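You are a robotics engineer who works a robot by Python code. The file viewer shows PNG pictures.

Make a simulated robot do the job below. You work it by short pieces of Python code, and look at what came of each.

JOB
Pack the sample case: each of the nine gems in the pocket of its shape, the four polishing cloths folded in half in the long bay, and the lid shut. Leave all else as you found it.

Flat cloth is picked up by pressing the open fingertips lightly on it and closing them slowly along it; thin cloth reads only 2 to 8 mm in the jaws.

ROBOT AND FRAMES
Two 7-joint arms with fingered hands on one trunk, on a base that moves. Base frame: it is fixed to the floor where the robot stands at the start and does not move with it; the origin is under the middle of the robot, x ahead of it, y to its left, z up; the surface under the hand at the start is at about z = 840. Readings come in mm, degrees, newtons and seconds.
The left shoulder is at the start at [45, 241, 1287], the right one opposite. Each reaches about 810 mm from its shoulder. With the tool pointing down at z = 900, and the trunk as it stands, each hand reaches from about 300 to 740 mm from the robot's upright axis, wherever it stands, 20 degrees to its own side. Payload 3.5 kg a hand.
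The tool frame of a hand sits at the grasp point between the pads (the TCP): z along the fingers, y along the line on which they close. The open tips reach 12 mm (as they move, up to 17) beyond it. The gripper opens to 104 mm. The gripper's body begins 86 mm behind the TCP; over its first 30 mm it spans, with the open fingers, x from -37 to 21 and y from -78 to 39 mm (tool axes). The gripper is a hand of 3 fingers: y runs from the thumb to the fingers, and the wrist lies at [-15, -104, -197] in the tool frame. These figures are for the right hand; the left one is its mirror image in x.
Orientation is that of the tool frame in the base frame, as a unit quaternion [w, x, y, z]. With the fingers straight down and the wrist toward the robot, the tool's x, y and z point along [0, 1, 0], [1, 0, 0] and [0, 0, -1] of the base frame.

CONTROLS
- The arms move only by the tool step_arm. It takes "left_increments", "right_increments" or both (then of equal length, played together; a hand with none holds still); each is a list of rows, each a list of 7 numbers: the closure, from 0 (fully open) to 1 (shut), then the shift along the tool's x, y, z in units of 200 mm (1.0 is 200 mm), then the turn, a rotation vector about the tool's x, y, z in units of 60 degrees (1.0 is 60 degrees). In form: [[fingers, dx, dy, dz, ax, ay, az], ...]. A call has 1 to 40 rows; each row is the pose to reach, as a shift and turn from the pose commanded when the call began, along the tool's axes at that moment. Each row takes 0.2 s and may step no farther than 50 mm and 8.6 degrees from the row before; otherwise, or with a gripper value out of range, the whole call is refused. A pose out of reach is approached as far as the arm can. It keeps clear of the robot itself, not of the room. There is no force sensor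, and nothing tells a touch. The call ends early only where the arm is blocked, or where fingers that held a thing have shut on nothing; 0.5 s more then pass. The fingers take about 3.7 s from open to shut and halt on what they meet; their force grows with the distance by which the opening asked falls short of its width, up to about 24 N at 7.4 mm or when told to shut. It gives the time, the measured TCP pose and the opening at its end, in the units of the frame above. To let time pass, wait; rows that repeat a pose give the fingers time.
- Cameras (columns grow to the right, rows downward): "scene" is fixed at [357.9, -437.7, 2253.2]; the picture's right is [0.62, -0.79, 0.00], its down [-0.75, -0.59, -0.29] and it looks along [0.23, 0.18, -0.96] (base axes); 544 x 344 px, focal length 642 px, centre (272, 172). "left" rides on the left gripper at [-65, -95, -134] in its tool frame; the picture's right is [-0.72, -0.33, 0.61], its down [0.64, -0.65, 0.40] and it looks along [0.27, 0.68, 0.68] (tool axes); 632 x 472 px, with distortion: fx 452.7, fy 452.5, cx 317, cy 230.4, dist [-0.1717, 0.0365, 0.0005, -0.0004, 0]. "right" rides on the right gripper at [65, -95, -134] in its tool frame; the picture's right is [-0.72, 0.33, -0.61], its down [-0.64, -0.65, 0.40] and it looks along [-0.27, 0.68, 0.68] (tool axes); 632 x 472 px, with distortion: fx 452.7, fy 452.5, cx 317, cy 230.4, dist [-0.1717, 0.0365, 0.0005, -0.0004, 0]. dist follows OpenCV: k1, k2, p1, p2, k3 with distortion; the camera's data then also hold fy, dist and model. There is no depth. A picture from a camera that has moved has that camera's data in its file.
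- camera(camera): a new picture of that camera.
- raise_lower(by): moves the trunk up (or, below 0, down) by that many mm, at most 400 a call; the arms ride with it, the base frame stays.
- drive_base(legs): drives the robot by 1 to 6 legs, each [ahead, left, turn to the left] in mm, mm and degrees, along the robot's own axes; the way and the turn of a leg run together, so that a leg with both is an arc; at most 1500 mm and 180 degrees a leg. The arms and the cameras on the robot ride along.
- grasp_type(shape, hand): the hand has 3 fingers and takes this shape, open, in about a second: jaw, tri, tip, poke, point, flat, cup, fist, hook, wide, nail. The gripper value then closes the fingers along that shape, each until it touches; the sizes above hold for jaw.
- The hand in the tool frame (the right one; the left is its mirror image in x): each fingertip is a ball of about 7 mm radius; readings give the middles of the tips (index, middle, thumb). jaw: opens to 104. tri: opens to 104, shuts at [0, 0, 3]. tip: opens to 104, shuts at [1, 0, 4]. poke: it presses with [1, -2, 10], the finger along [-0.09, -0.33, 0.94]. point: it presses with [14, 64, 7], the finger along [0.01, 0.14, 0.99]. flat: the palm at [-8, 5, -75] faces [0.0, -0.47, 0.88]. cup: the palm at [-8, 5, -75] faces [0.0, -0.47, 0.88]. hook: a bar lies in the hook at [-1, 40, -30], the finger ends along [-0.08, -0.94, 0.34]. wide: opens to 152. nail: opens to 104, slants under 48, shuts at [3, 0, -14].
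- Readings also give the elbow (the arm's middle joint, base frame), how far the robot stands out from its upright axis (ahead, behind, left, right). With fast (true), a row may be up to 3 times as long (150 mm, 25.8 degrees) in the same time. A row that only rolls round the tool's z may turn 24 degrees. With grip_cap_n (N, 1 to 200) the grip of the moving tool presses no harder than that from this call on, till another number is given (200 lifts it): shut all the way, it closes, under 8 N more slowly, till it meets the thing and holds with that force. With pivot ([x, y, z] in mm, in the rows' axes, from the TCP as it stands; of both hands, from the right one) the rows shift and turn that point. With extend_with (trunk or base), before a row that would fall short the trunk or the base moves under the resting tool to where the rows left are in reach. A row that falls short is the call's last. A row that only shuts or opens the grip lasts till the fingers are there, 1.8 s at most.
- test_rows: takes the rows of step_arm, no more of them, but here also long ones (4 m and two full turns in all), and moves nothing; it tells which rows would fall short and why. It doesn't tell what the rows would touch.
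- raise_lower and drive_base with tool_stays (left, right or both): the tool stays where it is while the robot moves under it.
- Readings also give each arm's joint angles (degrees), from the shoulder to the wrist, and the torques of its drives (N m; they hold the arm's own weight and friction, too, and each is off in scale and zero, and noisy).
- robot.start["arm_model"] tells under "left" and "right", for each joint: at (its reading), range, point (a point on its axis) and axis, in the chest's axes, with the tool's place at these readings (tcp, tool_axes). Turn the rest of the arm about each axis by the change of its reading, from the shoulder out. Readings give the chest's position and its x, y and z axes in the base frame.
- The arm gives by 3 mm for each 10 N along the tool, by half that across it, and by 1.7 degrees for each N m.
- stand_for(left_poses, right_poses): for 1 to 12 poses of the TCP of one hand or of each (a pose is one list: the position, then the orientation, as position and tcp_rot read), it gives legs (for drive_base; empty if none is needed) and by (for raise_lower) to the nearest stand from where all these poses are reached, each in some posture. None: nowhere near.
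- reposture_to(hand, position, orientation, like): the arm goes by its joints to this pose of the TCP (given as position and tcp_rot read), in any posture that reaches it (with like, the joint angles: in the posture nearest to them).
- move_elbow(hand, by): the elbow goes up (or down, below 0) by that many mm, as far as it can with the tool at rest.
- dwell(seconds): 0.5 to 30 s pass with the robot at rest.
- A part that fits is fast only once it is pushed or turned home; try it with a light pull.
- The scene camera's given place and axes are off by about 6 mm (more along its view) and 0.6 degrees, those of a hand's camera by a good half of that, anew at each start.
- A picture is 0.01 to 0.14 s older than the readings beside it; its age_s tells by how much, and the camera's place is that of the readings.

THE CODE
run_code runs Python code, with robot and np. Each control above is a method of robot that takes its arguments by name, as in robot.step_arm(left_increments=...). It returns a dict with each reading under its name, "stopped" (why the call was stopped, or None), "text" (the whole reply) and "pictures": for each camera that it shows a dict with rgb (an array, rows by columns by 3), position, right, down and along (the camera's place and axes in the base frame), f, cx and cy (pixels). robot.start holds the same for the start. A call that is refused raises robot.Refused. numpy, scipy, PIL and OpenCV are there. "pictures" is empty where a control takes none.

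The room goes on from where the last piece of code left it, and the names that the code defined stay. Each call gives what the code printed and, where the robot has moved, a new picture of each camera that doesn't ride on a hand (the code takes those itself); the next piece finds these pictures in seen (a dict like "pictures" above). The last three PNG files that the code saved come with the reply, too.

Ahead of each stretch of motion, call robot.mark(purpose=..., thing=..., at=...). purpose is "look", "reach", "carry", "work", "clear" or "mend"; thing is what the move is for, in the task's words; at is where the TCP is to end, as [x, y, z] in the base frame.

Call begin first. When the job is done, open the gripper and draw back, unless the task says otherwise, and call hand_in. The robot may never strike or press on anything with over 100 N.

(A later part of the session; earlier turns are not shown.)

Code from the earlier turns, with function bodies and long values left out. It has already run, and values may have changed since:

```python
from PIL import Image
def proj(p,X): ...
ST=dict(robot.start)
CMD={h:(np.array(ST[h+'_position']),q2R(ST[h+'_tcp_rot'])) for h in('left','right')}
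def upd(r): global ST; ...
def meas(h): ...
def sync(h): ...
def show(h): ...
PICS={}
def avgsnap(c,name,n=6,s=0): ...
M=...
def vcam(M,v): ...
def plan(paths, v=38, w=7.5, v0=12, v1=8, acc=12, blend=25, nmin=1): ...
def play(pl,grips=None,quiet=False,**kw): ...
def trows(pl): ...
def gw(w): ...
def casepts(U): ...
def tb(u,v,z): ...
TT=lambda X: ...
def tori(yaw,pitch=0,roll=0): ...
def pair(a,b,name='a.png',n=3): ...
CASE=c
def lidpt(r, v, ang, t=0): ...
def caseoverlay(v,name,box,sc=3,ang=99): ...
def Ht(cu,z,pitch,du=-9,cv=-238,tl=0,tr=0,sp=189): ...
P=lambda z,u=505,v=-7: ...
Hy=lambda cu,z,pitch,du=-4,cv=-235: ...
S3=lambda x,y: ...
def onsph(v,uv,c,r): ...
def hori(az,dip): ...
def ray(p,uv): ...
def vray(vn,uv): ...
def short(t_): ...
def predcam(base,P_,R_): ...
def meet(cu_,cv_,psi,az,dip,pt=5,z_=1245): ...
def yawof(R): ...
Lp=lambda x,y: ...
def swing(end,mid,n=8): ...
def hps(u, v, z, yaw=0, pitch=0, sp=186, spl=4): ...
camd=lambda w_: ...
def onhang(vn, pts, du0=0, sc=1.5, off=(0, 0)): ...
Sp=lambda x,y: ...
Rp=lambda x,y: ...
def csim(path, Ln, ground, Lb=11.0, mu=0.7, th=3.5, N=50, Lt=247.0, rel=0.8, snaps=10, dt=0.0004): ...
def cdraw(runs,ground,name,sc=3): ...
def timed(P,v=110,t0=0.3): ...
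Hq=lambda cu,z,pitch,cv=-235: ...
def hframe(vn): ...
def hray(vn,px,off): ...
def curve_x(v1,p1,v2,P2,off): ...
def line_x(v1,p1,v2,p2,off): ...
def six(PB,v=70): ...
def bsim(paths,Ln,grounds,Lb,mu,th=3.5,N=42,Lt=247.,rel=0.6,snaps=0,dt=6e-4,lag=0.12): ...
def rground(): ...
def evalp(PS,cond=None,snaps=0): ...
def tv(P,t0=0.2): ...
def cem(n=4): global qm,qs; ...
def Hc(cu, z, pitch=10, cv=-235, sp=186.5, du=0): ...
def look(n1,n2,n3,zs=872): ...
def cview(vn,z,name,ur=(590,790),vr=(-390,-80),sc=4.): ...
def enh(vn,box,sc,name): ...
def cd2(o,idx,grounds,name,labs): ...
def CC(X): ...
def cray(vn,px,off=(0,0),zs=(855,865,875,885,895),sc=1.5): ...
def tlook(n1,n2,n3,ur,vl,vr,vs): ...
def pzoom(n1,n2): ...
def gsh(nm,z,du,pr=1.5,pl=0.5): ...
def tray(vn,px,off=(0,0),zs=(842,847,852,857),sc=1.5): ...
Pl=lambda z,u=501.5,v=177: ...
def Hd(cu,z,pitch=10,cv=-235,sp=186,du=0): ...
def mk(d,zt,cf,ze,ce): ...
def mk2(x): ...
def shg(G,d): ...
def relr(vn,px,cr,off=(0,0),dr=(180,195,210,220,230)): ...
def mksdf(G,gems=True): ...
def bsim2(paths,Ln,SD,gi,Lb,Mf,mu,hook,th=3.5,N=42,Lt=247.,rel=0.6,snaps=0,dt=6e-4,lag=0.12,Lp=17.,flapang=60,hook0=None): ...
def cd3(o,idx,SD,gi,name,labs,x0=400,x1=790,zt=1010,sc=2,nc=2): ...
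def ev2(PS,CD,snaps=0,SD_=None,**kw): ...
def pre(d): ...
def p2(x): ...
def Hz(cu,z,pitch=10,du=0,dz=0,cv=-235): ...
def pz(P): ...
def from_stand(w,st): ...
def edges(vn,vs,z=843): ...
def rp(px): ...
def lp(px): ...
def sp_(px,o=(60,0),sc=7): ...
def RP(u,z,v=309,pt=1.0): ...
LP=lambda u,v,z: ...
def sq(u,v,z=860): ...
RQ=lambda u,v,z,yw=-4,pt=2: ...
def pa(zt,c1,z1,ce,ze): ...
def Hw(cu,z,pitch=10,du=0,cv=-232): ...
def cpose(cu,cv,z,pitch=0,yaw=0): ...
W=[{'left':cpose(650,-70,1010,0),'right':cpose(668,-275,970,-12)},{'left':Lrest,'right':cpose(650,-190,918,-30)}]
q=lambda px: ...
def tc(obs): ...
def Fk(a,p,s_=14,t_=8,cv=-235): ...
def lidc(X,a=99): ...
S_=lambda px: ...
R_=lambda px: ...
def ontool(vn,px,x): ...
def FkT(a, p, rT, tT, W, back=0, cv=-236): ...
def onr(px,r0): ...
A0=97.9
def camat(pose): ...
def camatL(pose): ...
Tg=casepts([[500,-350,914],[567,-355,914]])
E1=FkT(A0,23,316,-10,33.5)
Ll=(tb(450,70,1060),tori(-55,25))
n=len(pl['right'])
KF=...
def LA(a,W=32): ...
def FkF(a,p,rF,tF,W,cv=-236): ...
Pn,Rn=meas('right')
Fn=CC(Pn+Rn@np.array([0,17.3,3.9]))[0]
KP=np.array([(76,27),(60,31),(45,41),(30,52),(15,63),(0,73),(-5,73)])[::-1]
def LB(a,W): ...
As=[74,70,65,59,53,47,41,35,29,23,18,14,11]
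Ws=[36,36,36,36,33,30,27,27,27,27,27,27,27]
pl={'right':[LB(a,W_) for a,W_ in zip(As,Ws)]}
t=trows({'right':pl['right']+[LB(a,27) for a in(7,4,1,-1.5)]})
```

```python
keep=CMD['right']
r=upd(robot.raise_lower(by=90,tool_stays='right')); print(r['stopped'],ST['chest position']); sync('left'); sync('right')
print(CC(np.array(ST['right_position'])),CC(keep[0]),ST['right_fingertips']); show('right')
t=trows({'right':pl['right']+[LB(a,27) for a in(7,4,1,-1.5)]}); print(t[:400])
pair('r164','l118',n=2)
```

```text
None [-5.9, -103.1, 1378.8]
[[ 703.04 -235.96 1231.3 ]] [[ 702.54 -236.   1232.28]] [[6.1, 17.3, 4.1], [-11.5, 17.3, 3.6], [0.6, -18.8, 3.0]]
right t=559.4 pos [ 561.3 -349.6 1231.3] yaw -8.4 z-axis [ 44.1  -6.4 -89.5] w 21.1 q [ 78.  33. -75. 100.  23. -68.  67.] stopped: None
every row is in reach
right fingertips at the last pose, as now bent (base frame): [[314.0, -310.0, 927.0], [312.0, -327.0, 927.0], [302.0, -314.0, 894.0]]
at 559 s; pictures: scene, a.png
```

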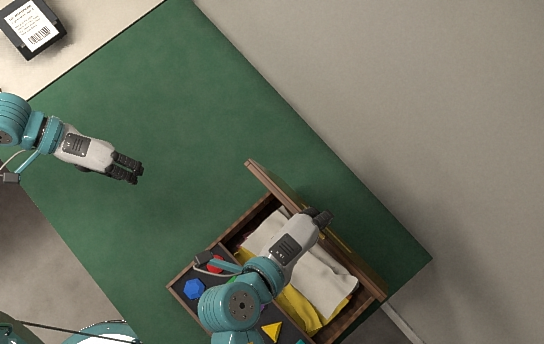

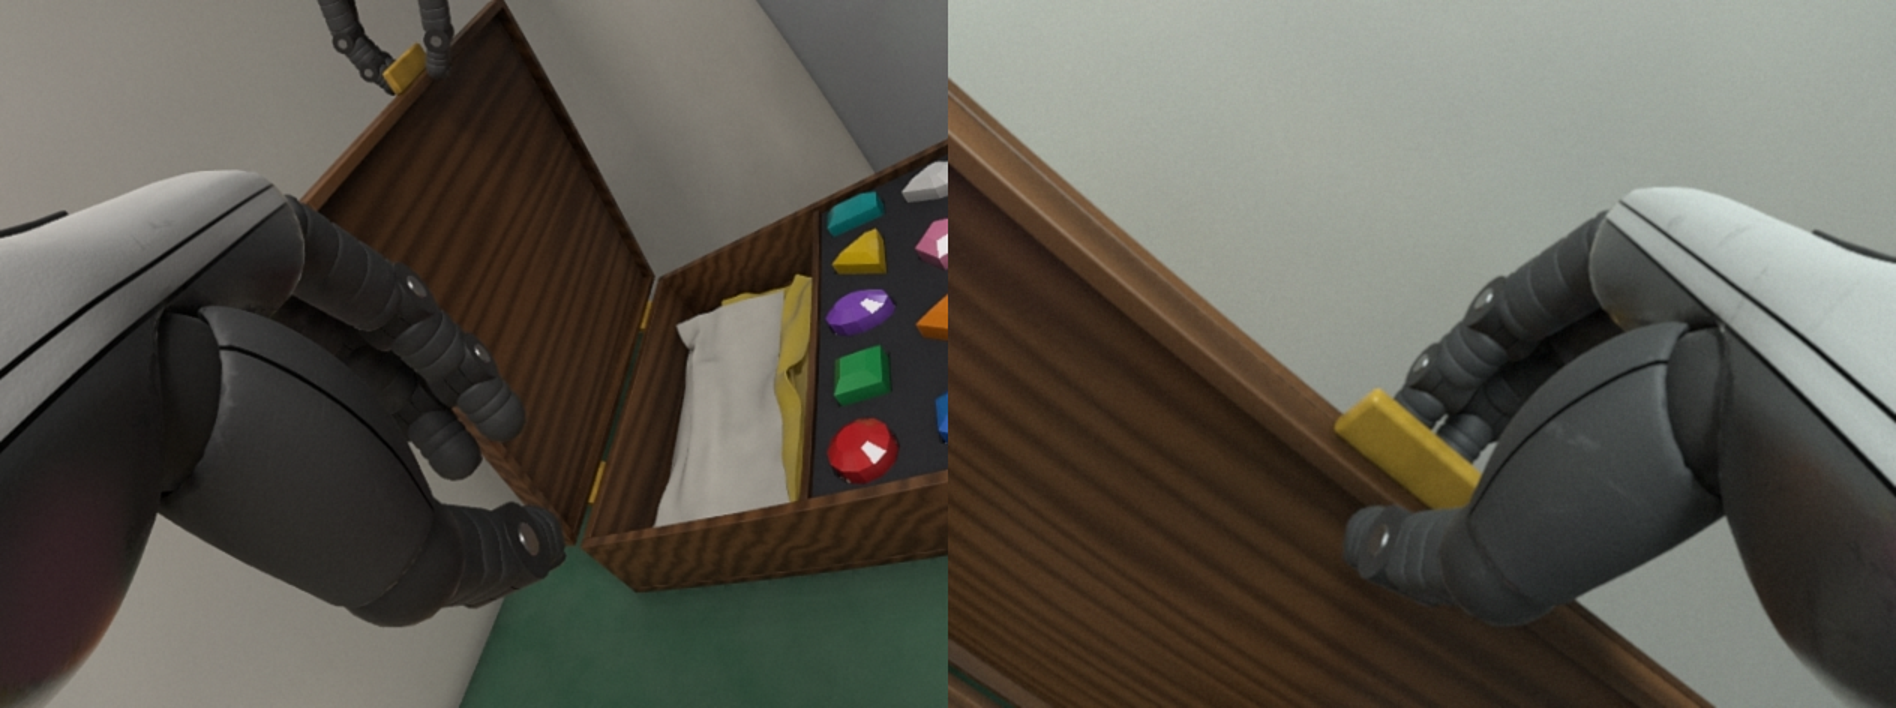

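```python
As=[74,70,65,60,54,48,42,36,31,26,22,20]; Ws=[36,36,36,36,33,30,27,27,27,27,27,27]
pl={'right':[LB(a,W_) for a,W_ in zip(As,Ws)]}
gg=np.r_[np.full(4,gw(19.5)),np.full(8,gw(13))]
robot.mark(purpose='work',thing='lid',at=[float(x) for x in LB(0,27)[0]])
play(pl,{'right':gg},quiet=True); print(ST['right_gripper_width'],ST['right_fingertips'],CC(np.array(ST['right_position'])),CC(CMD['right'][0]),TT(np.array(ST['right_elbow']))); show('right')
pair('r165','l119',n=3); avgsnap('scene','s119',3); caseoverlay('s119','z1.png',(150,90,460,344),4,ang=20)
```

```text
14.7 [[6.3, 13.7, 3.2], [-10.8, 13.9, 3.8], [0.5, -17.2, 2.9]] [[ 468.21 -236.85 1034.5 ]] [[ 467.81 -236.   1034.55]] [[ 156.04 -525.25 1170.  ]]
right t=562.4 pos [ 328.7 -317.3 1034.5] yaw -8.1 z-axis [ 85.2 -11.3 -51.1] w 14.7 q [  34.   42. -104.  114.  -72.  -89.  112.] stopped: None
at 562 s; pictures: scene, a.png, z1.png
```

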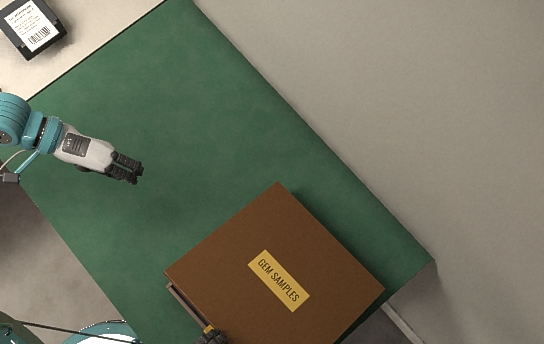

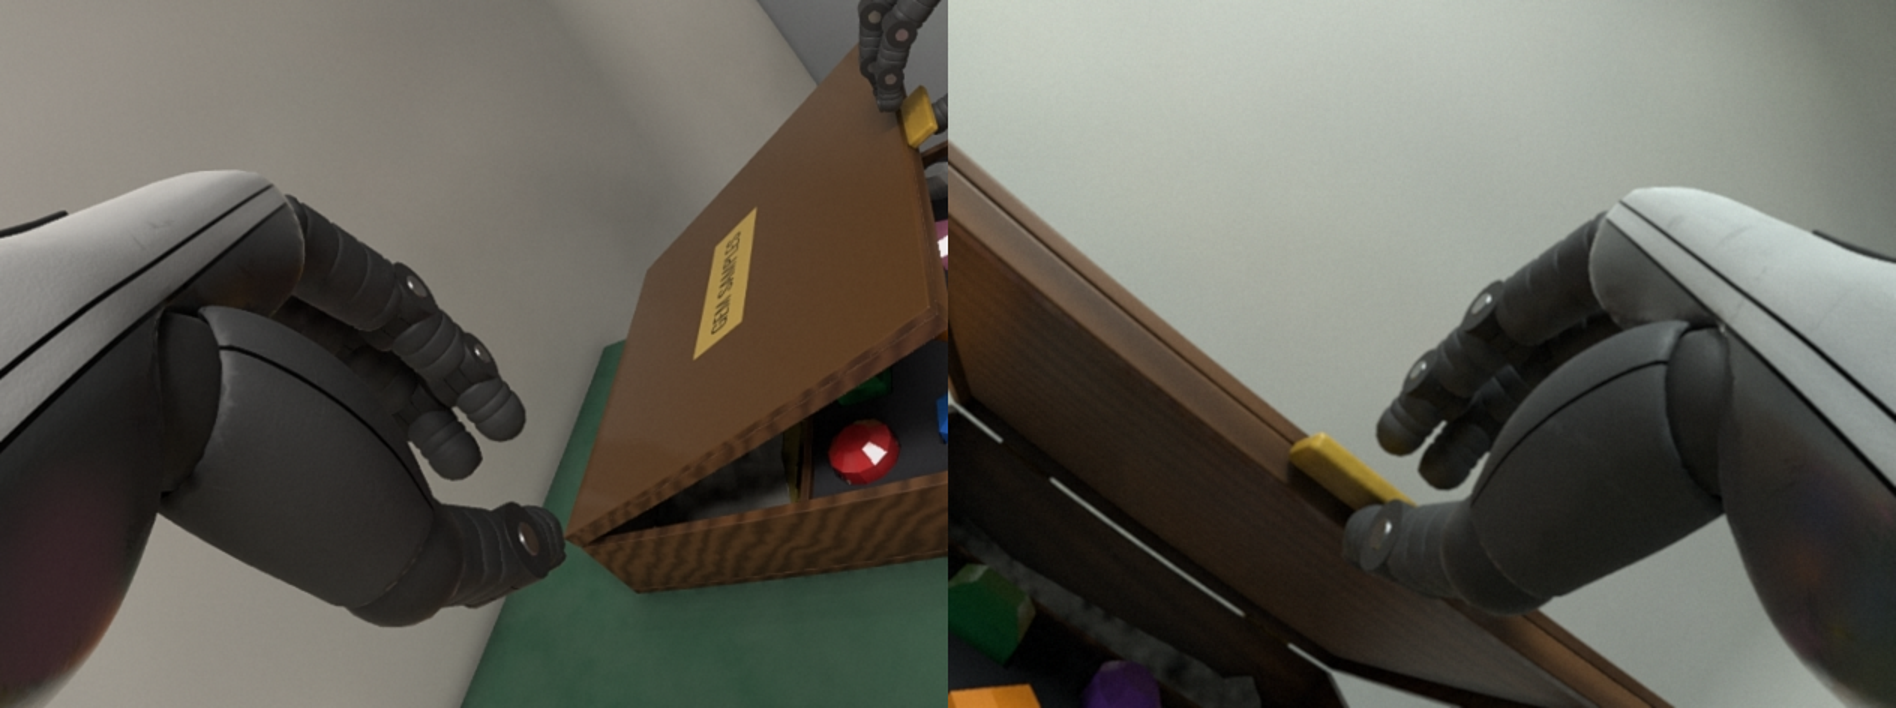

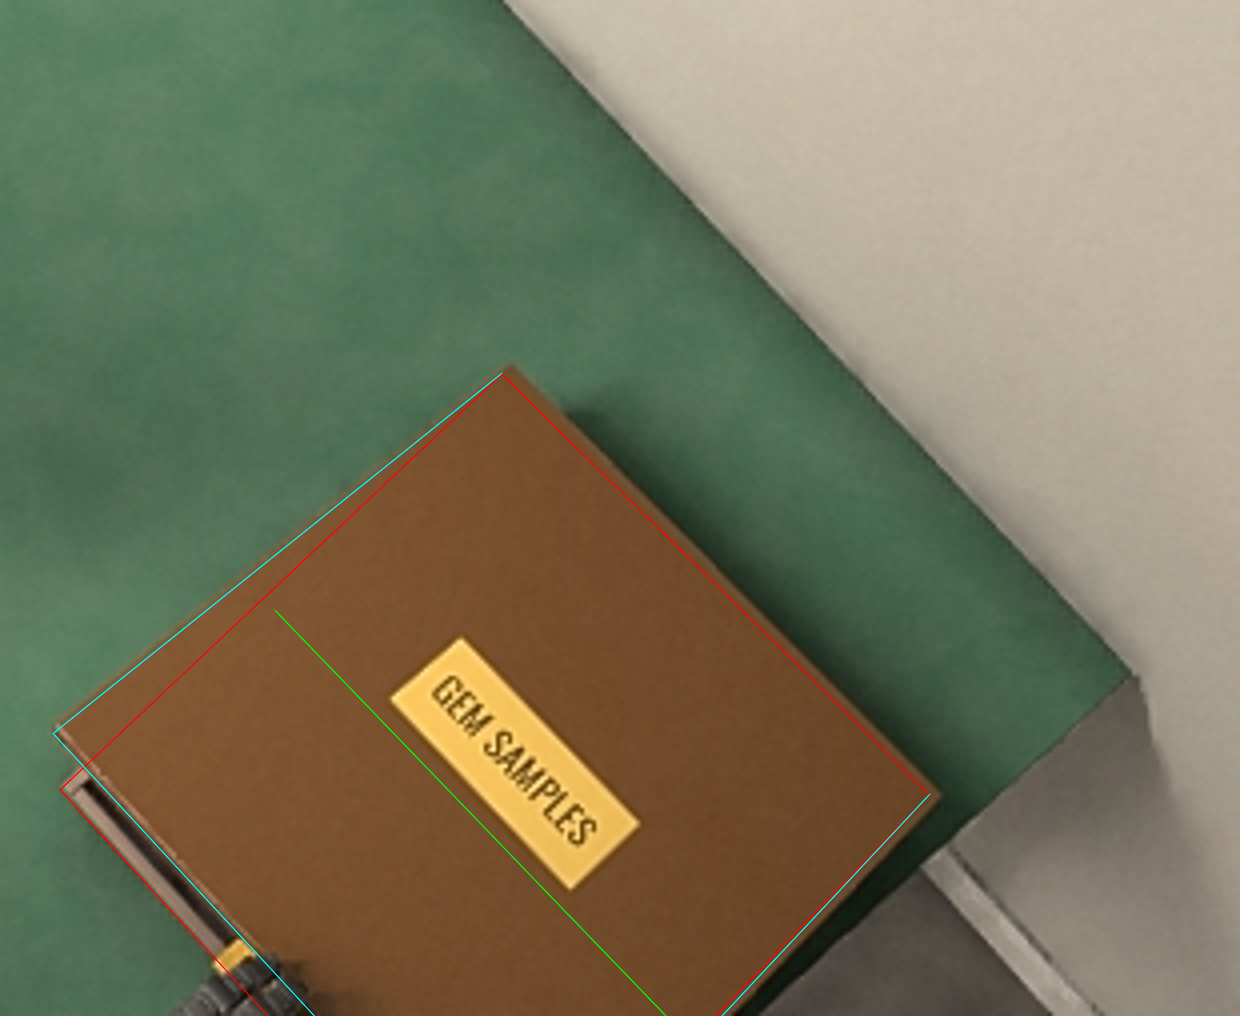

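```python
print(KP)
tips=np.array(ST['right_fingertips']); print(tips)
for a in [20,18,14,11,7,4,2,1,0,-1.5]:
    p_,R=LB(a,27)
    X=p_+tips@R.T if np.abs(tips).max()<200 else None
    print(a, CC(p_).round(1), None if X is None else np.array([CC(x) for x in X]).round(1).tolist())
```

```text
[[-5 73]
 [ 0 73]
 [15 63]
 [30 52]
 [45 41]
 [60 31]
 [76 27]]
[[  6.3  13.7   3.2]
 [-10.8  13.9   3.8]
 [  0.5 -17.2   2.9]]
20 [[ 467.8 -236.  1034.6]] [[[477.5, -229.7, 1044.7]], [[478.2, -246.8, 1044.6]], [[461.5, -235.5, 1018.3]]]
18 [[ 463.7 -236.  1023.6]] [[[473.1, -229.7, 1034.0]], [[473.8, -246.8, 1033.9]], [[457.8, -235.5, 1007.2]]]
14 [[ 456.5 -236.  1001.3]] [[[465.5, -229.7, 1012.2]], [[466.1, -246.8, 1012.1]], [[451.5, -235.5, 984.6]]]
11 [[ 452.2 -236.   984.3]] [[[460.7, -229.7, 995.5]], [[461.4, -246.8, 995.4]], [[447.7, -235.5, 967.4]]]
7 [[ 447.8 -236.   961.3]] [[[455.8, -229.7, 972.9]], [[456.4, -246.8, 972.8]], [[444.1, -235.5, 944.3]]]
4 [[ 445.5 -236.   943.9]] [[[453.1, -229.7, 955.7]], [[453.8, -246.8, 955.7]], [[442.4, -235.5, 926.7]]]
2 [[ 444.5 -236.   932.2]] [[[451.8, -229.7, 944.2]], [[452.5, -246.8, 944.2]], [[441.8, -235.5, 915.0]]]
1 [[ 444.2 -236.   926.4]] [[[451.4, -229.7, 938.5]], [[452.0, -246.8, 938.5]], [[441.7, -235.5, 909.1]]]
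0 [[ 443.9 -236.   920.5]] [[[451.0, -229.7, 932.7]], [[451.6, -246.8, 932.7]], [[441.6, -235.5, 903.2]]]
-1.5 [[ 443.5 -236.   911.9]] [[[450.6, -229.7, 924.0]], [[451.2, -246.8, 924.1]], [[441.3, -235.5, 894.6]]]
at 562 s; pictures: none, as the robot has not moved
```

```python
def LB2(a):
    p_,R=LB(a,27); d=np.interp(a,[7,20],[2,0]); c=CC(p_); return (casepts([[c[0]+d,c[1],c[2]]])[0],R)
W=[LB2(a) for a in [18,14,11,7,4,2,0.7]]
robot.mark(purpose='work',thing='lid',at=W[-1][0].tolist())
pl=plan({'right':W},v=12,v0=6,v1=3,acc=2,blend=5)
r=play(pl)
pair('r166','l120')
avgsnap('scene','s120',4)
caseoverlay('s120','b.png',(130,40,400,300),3,0)
```

```text
Traceback (most recent call last):
  File "code309", line 3, in <module>
    W=[LB2(a) for a in [18,14,11,7,4,2,0.7]]
       ~~~^^^
  File "code309", line 2, in LB2
    p_,R=LB(a,27); d=np.interp(a,[7,20],[2,0]); c=CC(p_); return (casepts([[c[0]+d,c[1],c[2]]])[0],R)
                                                                                   ~^^^
IndexError: index 1 is out of bounds for axis 0 with size 1
at 562 s; pictures: none, as the robot has not moved
```

```python
def LB2(a):
    p_,R=LB(a,27); d=np.interp(a,[7,20],[2,0]); c=np.ravel(CC(p_)); return (casepts([[c[0]+d,c[1],c[2]]])[0],R)
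W=[LB2(a) for a in [18,14,11,7,4,2,0.7]]
print([np.ravel(CC(w_[0])).round(1).tolist() for w_ in W])
robot.mark(purpose='work',thing='lid',at=W[-1][0].tolist())
pl=plan({'right':W},v=12,v0=6,v1=3,acc=2,blend=5)
r=play(pl)
pair('r166','l120')
avgsnap('scene','s120',4)
caseoverlay('s120','b.png',(130,40,400,300),3,0)
```

```text
[[464.0, -236.0, 1023.6], [457.5, -236.0, 1001.3], [453.6, -236.0, 984.3], [449.8, -236.0, 961.3], [447.5, -236.0, 943.9], [446.5, -236.0, 932.2], [446.1, -236.0, 924.6]]
right t=565.5 pos [ 307.2 -314.4  924.6] yaw -7.6 z-axis [ 94.6 -13.2 -29.6] w 15.0 q [  23.   24. -105.   68.  -86. -100.  138.] stopped: None
   err [ 0.3 -1.1 -0. ] 0.3 deg tips [[6.3, 13.7, 3.2], [-10.8, 13.9, 3.8], [0.2, -14.2, 3.3]]
at 566 s; pictures: scene, a.png, b.png
```

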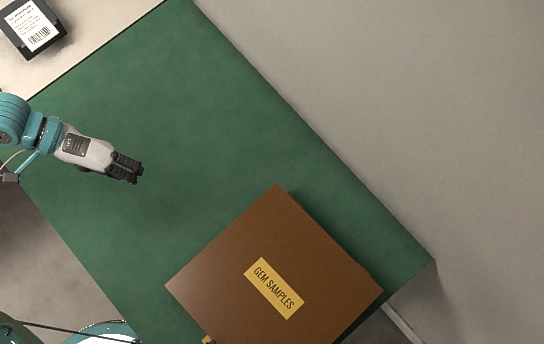

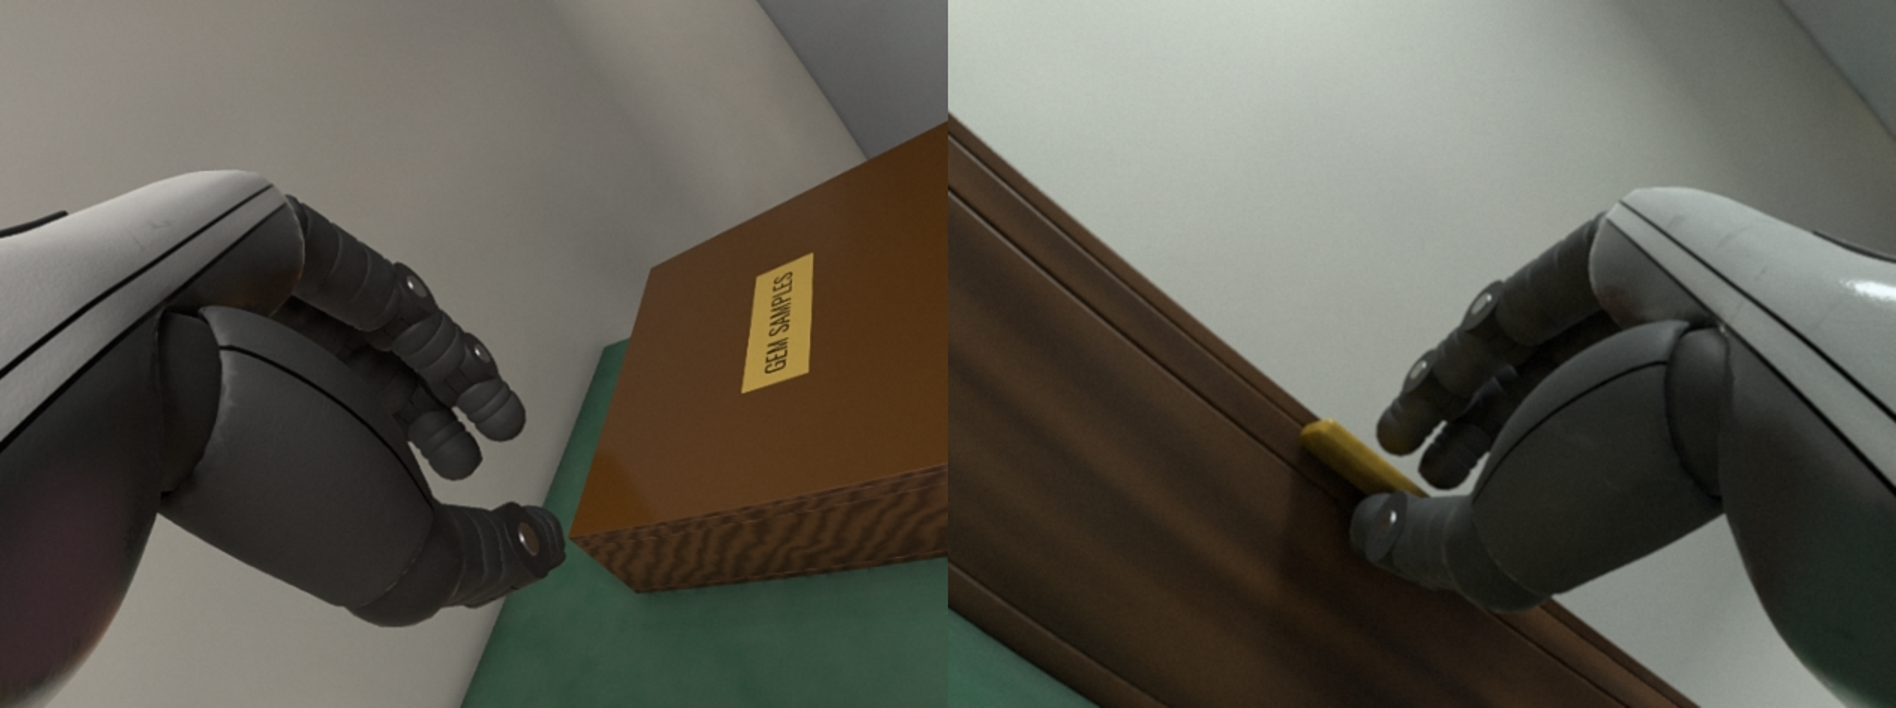

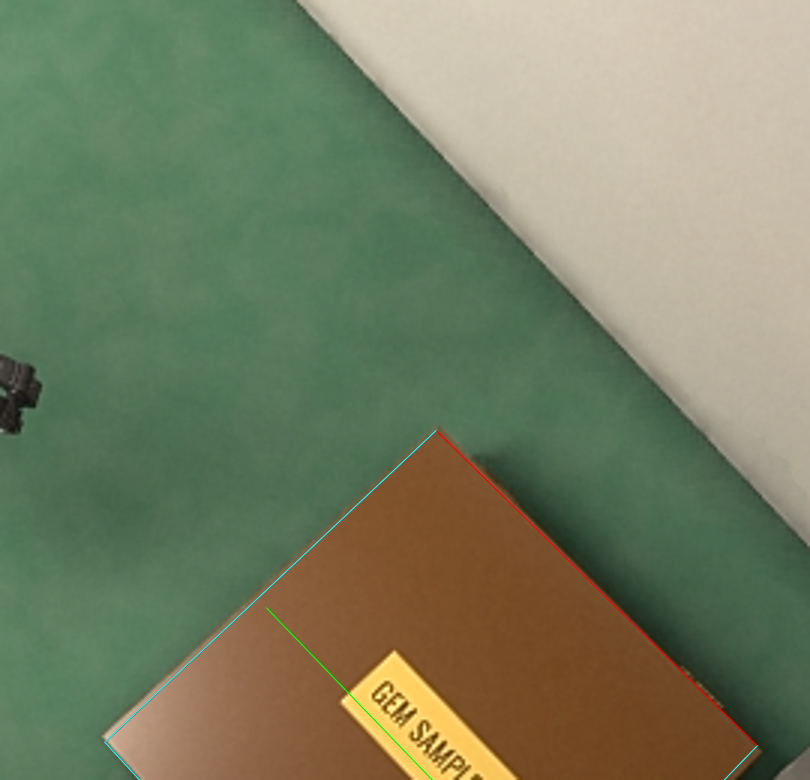

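```python
def crop(n,box,sc,name,g=1.0):
    im=np.array(PICS[n]['rgb']).astype(float); im=255*np.clip(im/255*g,0,1)**0.7
    Image.fromarray(im.astype(np.uint8)).crop(box).resize(((box[2]-box[0])*sc,(box[3]-box[1])*sc),Image.BICUBIC).save(name)
avgsnap('left','l121',10); avgsnap('right','r167',10)
crop('l121',(370,280,632,410),6,'a.png',1.6)
crop('r167',(0,60,330,400),4,'b.png',1.6)
p=vcam(M,'r167')
for z in [840,912,913,928]:
    print(z, proj(p,casepts([[460,-150,z],[460,-200,z]])).round(1).tolist())
```

```text
840 [[-41.4, 370.4], [86.8, 457.9]]
912 [[102.1, 204.5], [208.0, 289.7]]
913 [[103.9, 202.5], [209.5, 287.6]]
928 [[130.9, 173.8], [231.7, 257.5]]
at 566 s; pictures: a.png, b.png
```

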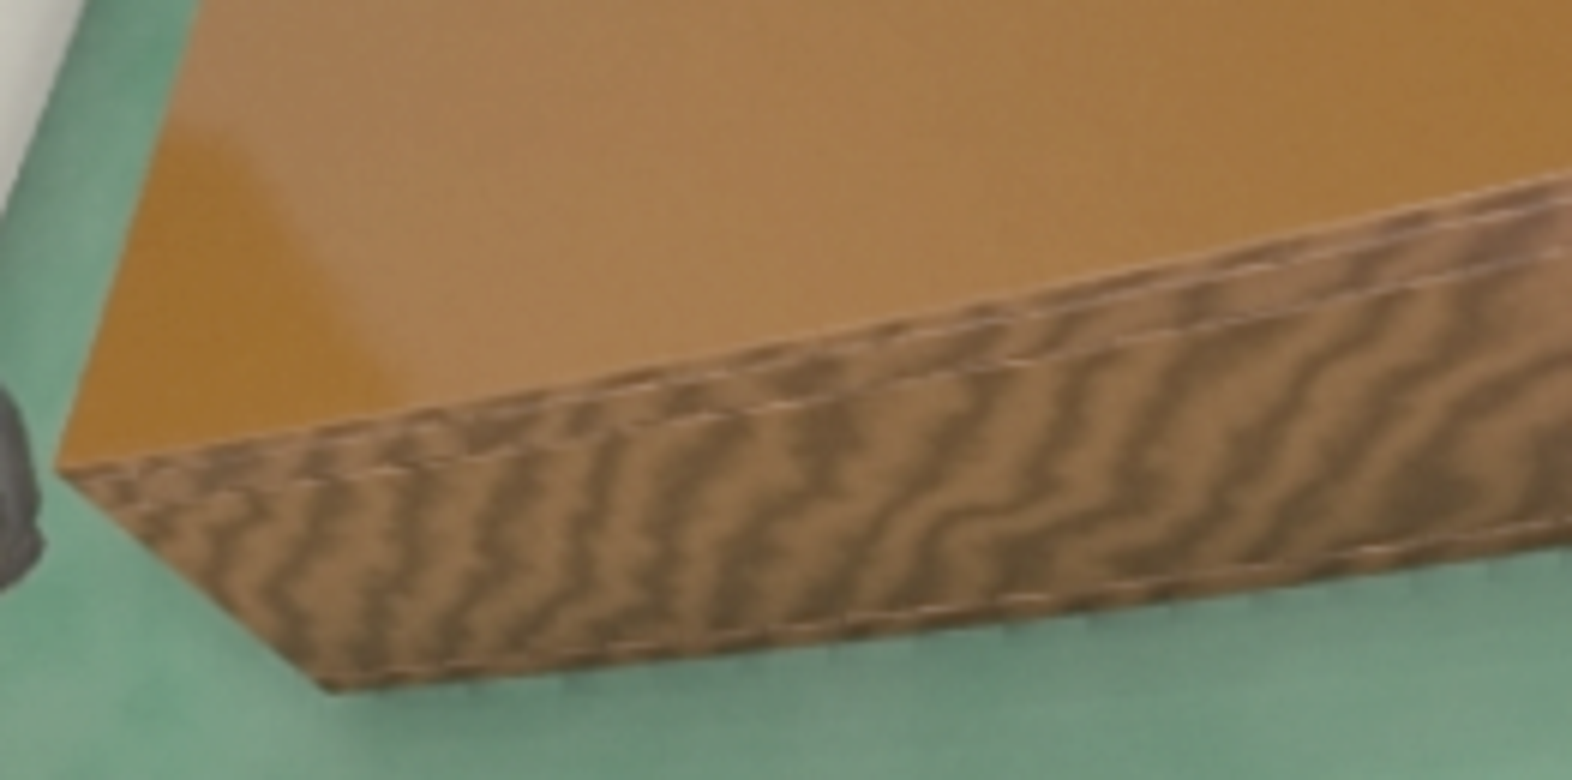

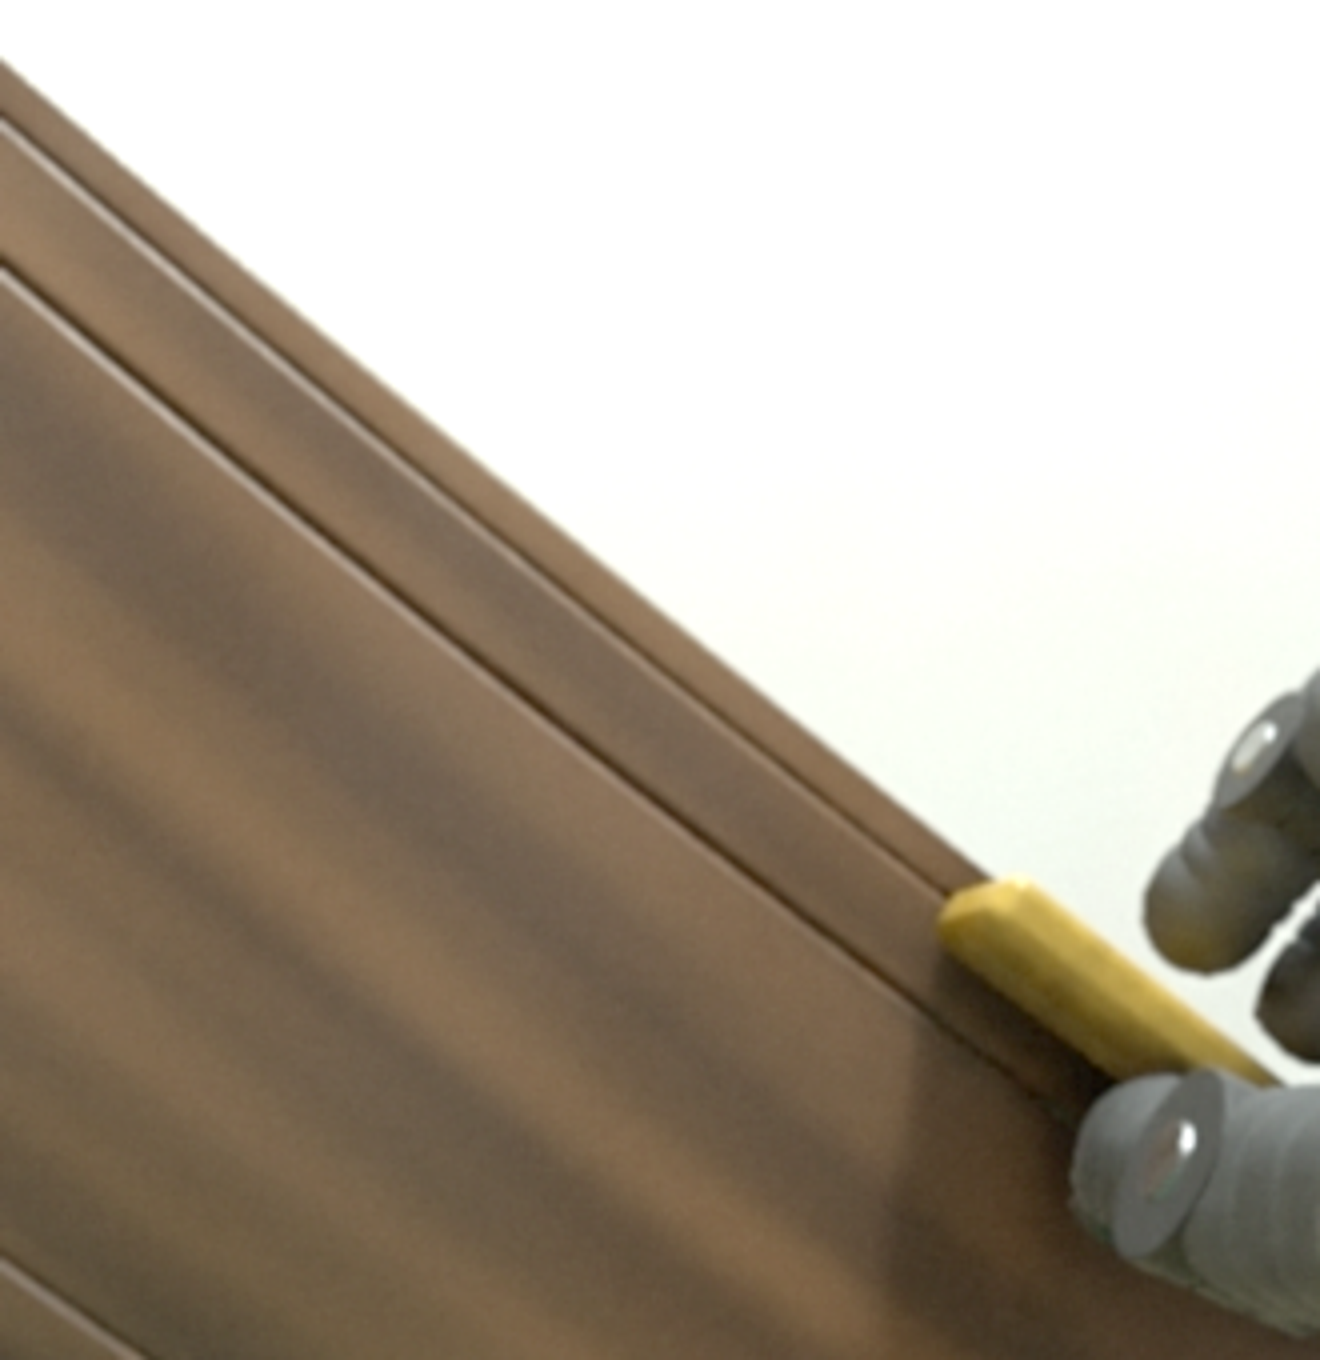

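```python
p_,R=LB2(0.7); c=np.ravel(CC(p_))
Wp=[(casepts([[c[0]-1,c[1],913.0]])[0],LB2(0)[1])]
robot.mark(purpose='work',thing='lid',at=Wp[-1][0].tolist())
pl=plan({'right':Wp},v=5,v0=5,v1=3,acc=2,blend=5)
r=play(pl)
avgsnap('left','l122',10); avgsnap('right','r168',10)
crop('l122',(370,280,632,410),6,'a.png',1.6)
crop('r168',(0,60,400,400),3,'b.png',1.6)
d=np.abs(PICS['l122']['rgb'].astype(float)-PICS['l121']['rgb'].astype(float)).mean(2)
Image.fromarray(np.clip(d*20,0,255).astype(np.uint8)).resize((1264,944)).save('c.png')
tips=np.array(ST['right_fingertips']); p_,R=meas('right'); print(np.array([np.ravel(CC(x)) for x in p_+tips@R.T]).round(1))
```

```text
right t=566.6 pos [ 305.2 -314.5  916. ] yaw -8.4 z-axis [ 95.1 -13.1 -28. ] w 14.4 q [  22.   22. -105.   63.  -87. -101.  140.] stopped: None
   err [-0.7 -1.3  3. ] 0.8 deg tips [[6.5, 15.1, 4.5], [-11.0, 17.3, 5.7], [0.3, -14.9, 2.9]]
[[ 453.1 -230.9  929.3]
 [ 454.9 -248.4  931. ]
 [ 443.2 -237.1  900.9]]
at 567 s; pictures: scene, a.png, b.png, c.png
```

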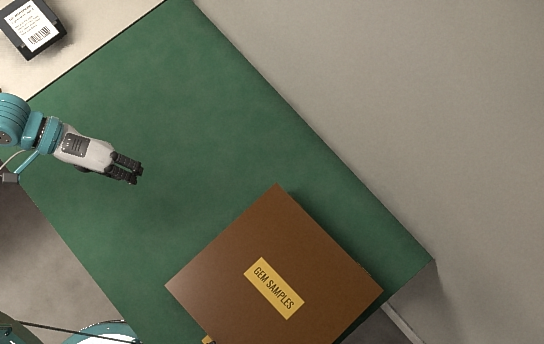

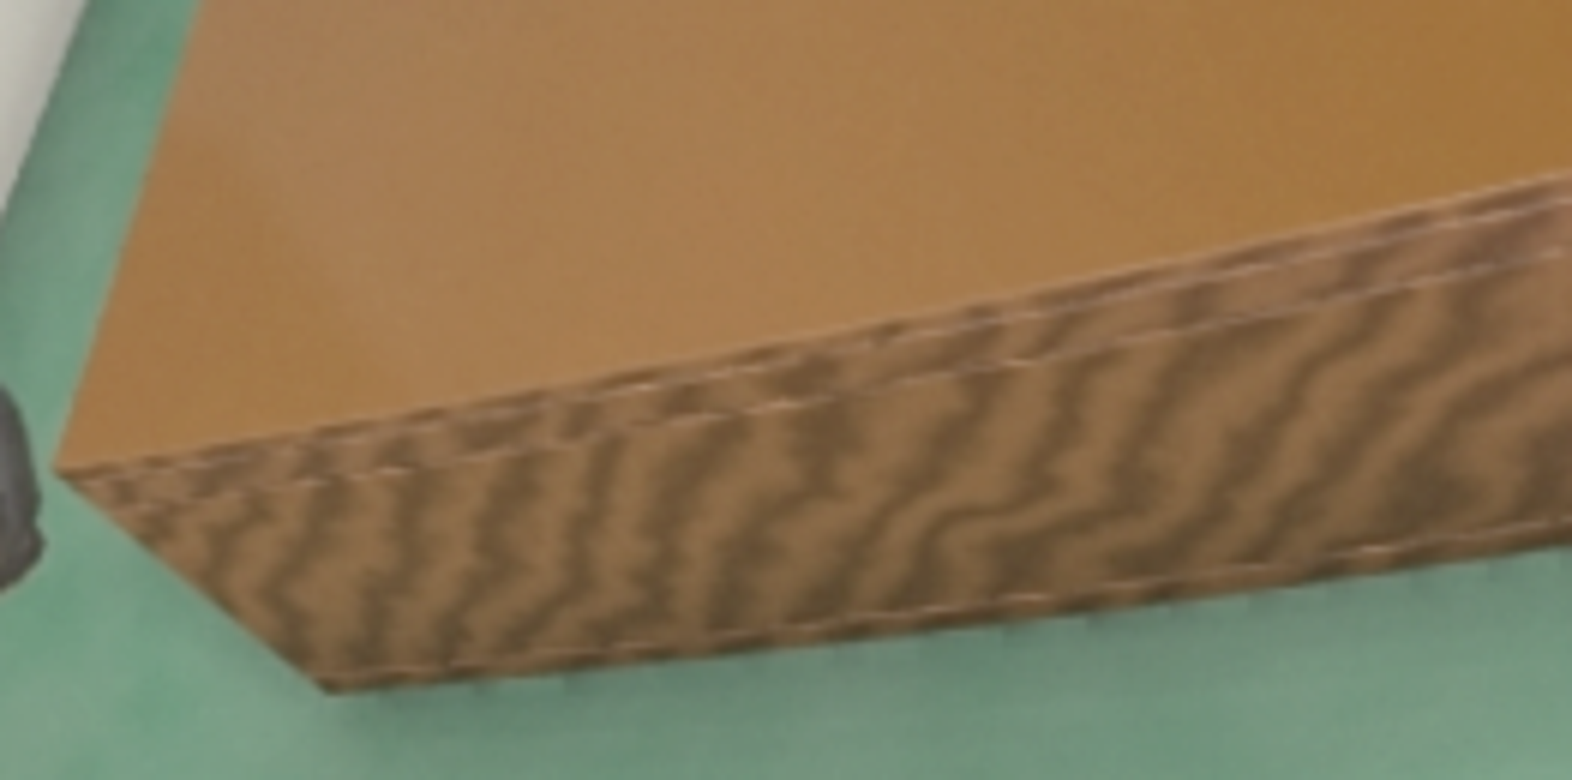

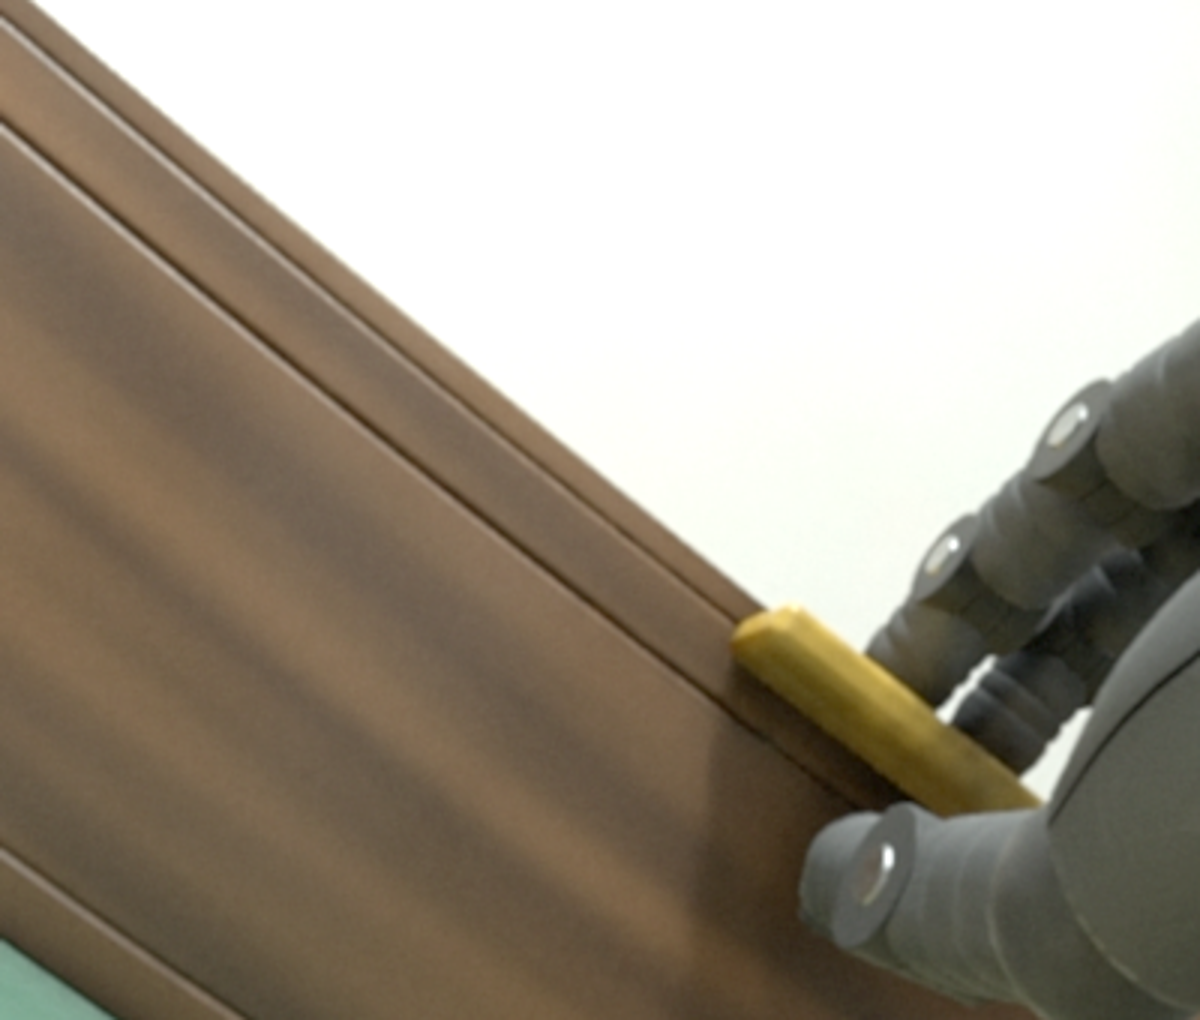

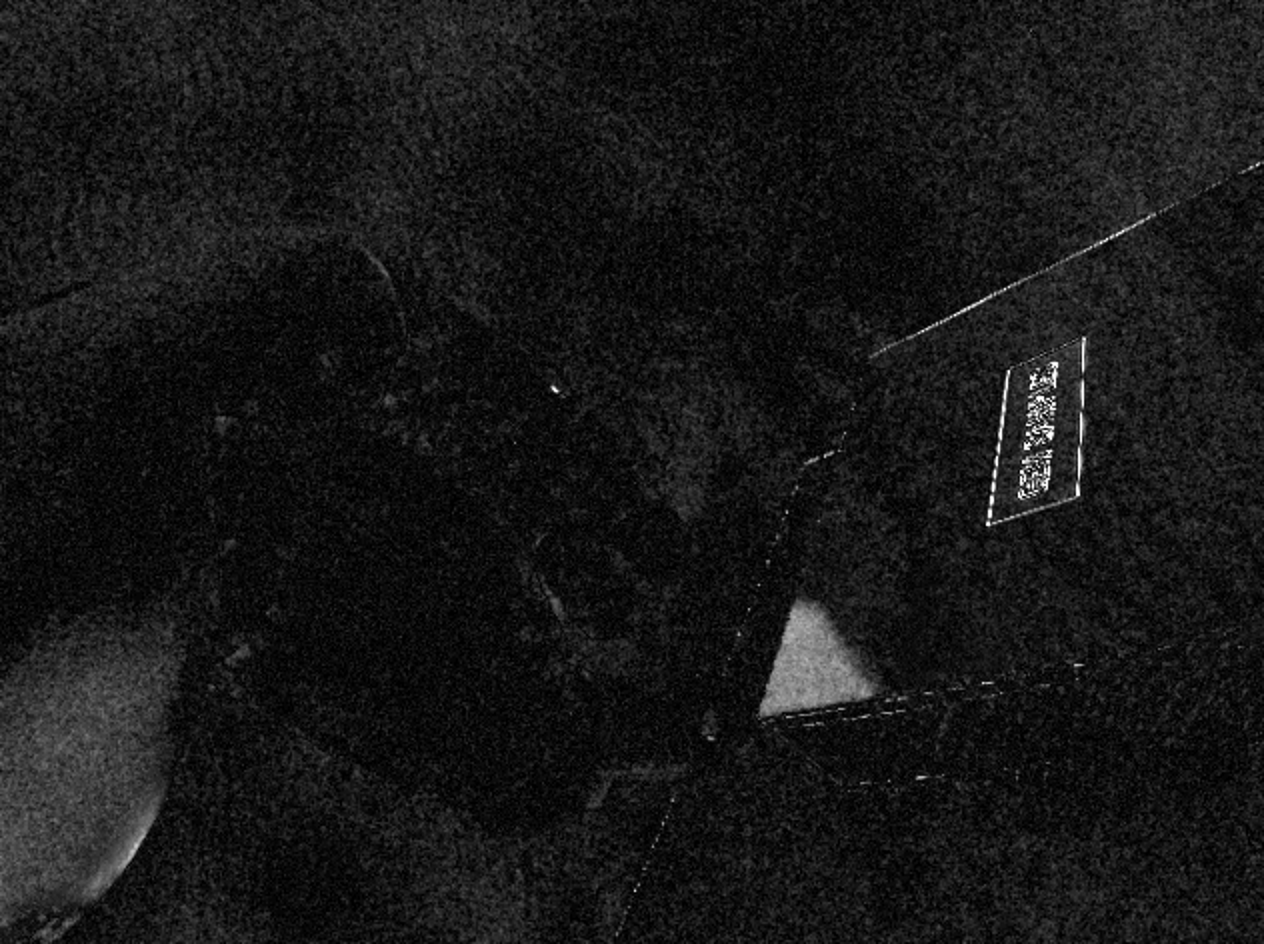

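```python
Rp=LB2(0)[1]
w1=(casepts([[446,-233,922.5]])[0],Rp); w2=(casepts([[453,-217,923]])[0],Rp)
t2=np.ravel(TT(w2[0])); print(t2)
w3=(tb(t2[0]+2+82+8,t2[1]+7.5,923),tori(1.5,73))
pl=plan({'right':[w1,w2,w3]},v=8,v0=6,v1=3,acc=2,blend=5)
print(len(pl['right']), trows(pl))
```

```text
[ 369.91 -224.99  923.  ]
17 every row is in reach
right fingertips at the last pose, as now bent (base frame): [[417.0, -303.0, 937.0], [416.0, -320.0, 938.0], [407.0, -308.0, 908.0]]
at 567 s; pictures: scene
```

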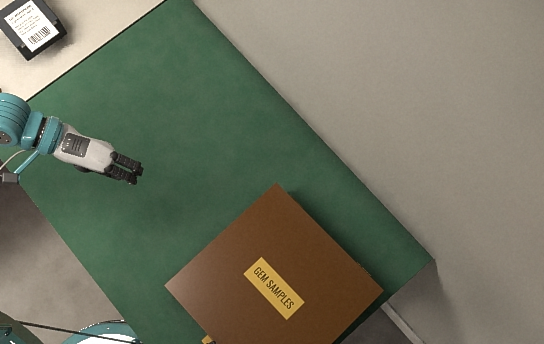

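```python
w1=cpose(448,-231,921.5,68); w2=cpose(457,-217,921.5,62)
t2=np.ravel(TT(w2[0])); print(t2)
w3=(tb(t2[0]+3+82+7,t2[1]+7.5,921.5),tori(1.5,62))
pa=plan({'right':[w1,w2]},v=12,w=3.5,v0=8,v1=6,acc=3,blend=5)['right']
n=15; sp=np.minimum(np.minimum(4+1.5*np.arange(n),8),2.5+2*(n-1-np.arange(n))); fr=np.cumsum(sp)/sp.sum()
from scipy.spatial.transform import Rotation as Rot_, Slerp as Sl_
sl_=Sl_([0,1],Rot_.from_matrix([w2[1],w3[1]]))
pb=[(w2[0]+(w3[0]-w2[0])*f_,sl_(min(f_,1)).as_matrix()) for f_ in fr]
pl={'right':pa+pb}
print(len(pa),len(pb),trows(pl))
robot.mark(purpose='work',thing='sample case (slide it back to its place)',at=w3[0].tolist())
r=play(pl,{'right':gw(30)})
pair('r169','l123')
avgsnap('scene','s121',4)
CASE_old=list(CASE); CASE[:]=[0,0,0]
caseoverlay('s121','b.png',(150,130,470,344),4,0)
CASE[:]=CASE_old
tips=np.array(ST['right_fingertips']); p_,R=meas('right'); print(np.array([np.ravel(TT(x)) for x in p_+tips@R.T]).round(1))
```

```text
[ 373.91 -224.74  921.5 ]
5 15 every row is in reach
right fingertips at the last pose, as now bent (base frame): [[424.0, -304.0, 934.0], [423.0, -321.0, 935.0], [408.0, -308.0, 907.0]]
right t=571.1 pos [ 408.5 -306.4  920.4] yaw -9.9 z-axis [ 86.5 -15.2 -47.9] w 30.7 q [ 31.  20. -99.  68. -73. -82. 133.] stopped: None
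   err [-3.5  1.  -1.1] 0.7 deg tips [[5.8, 22.6, 4.0], [-10.4, 21.8, 4.4], [0.0, -24.3, 3.1]]
[[ 476.4 -210.7  938.3]
 [ 476.9 -226.9  937.4]
 [ 453.4 -217.3  897.6]]
at 573 s; pictures: scene, a.png, b.png
```

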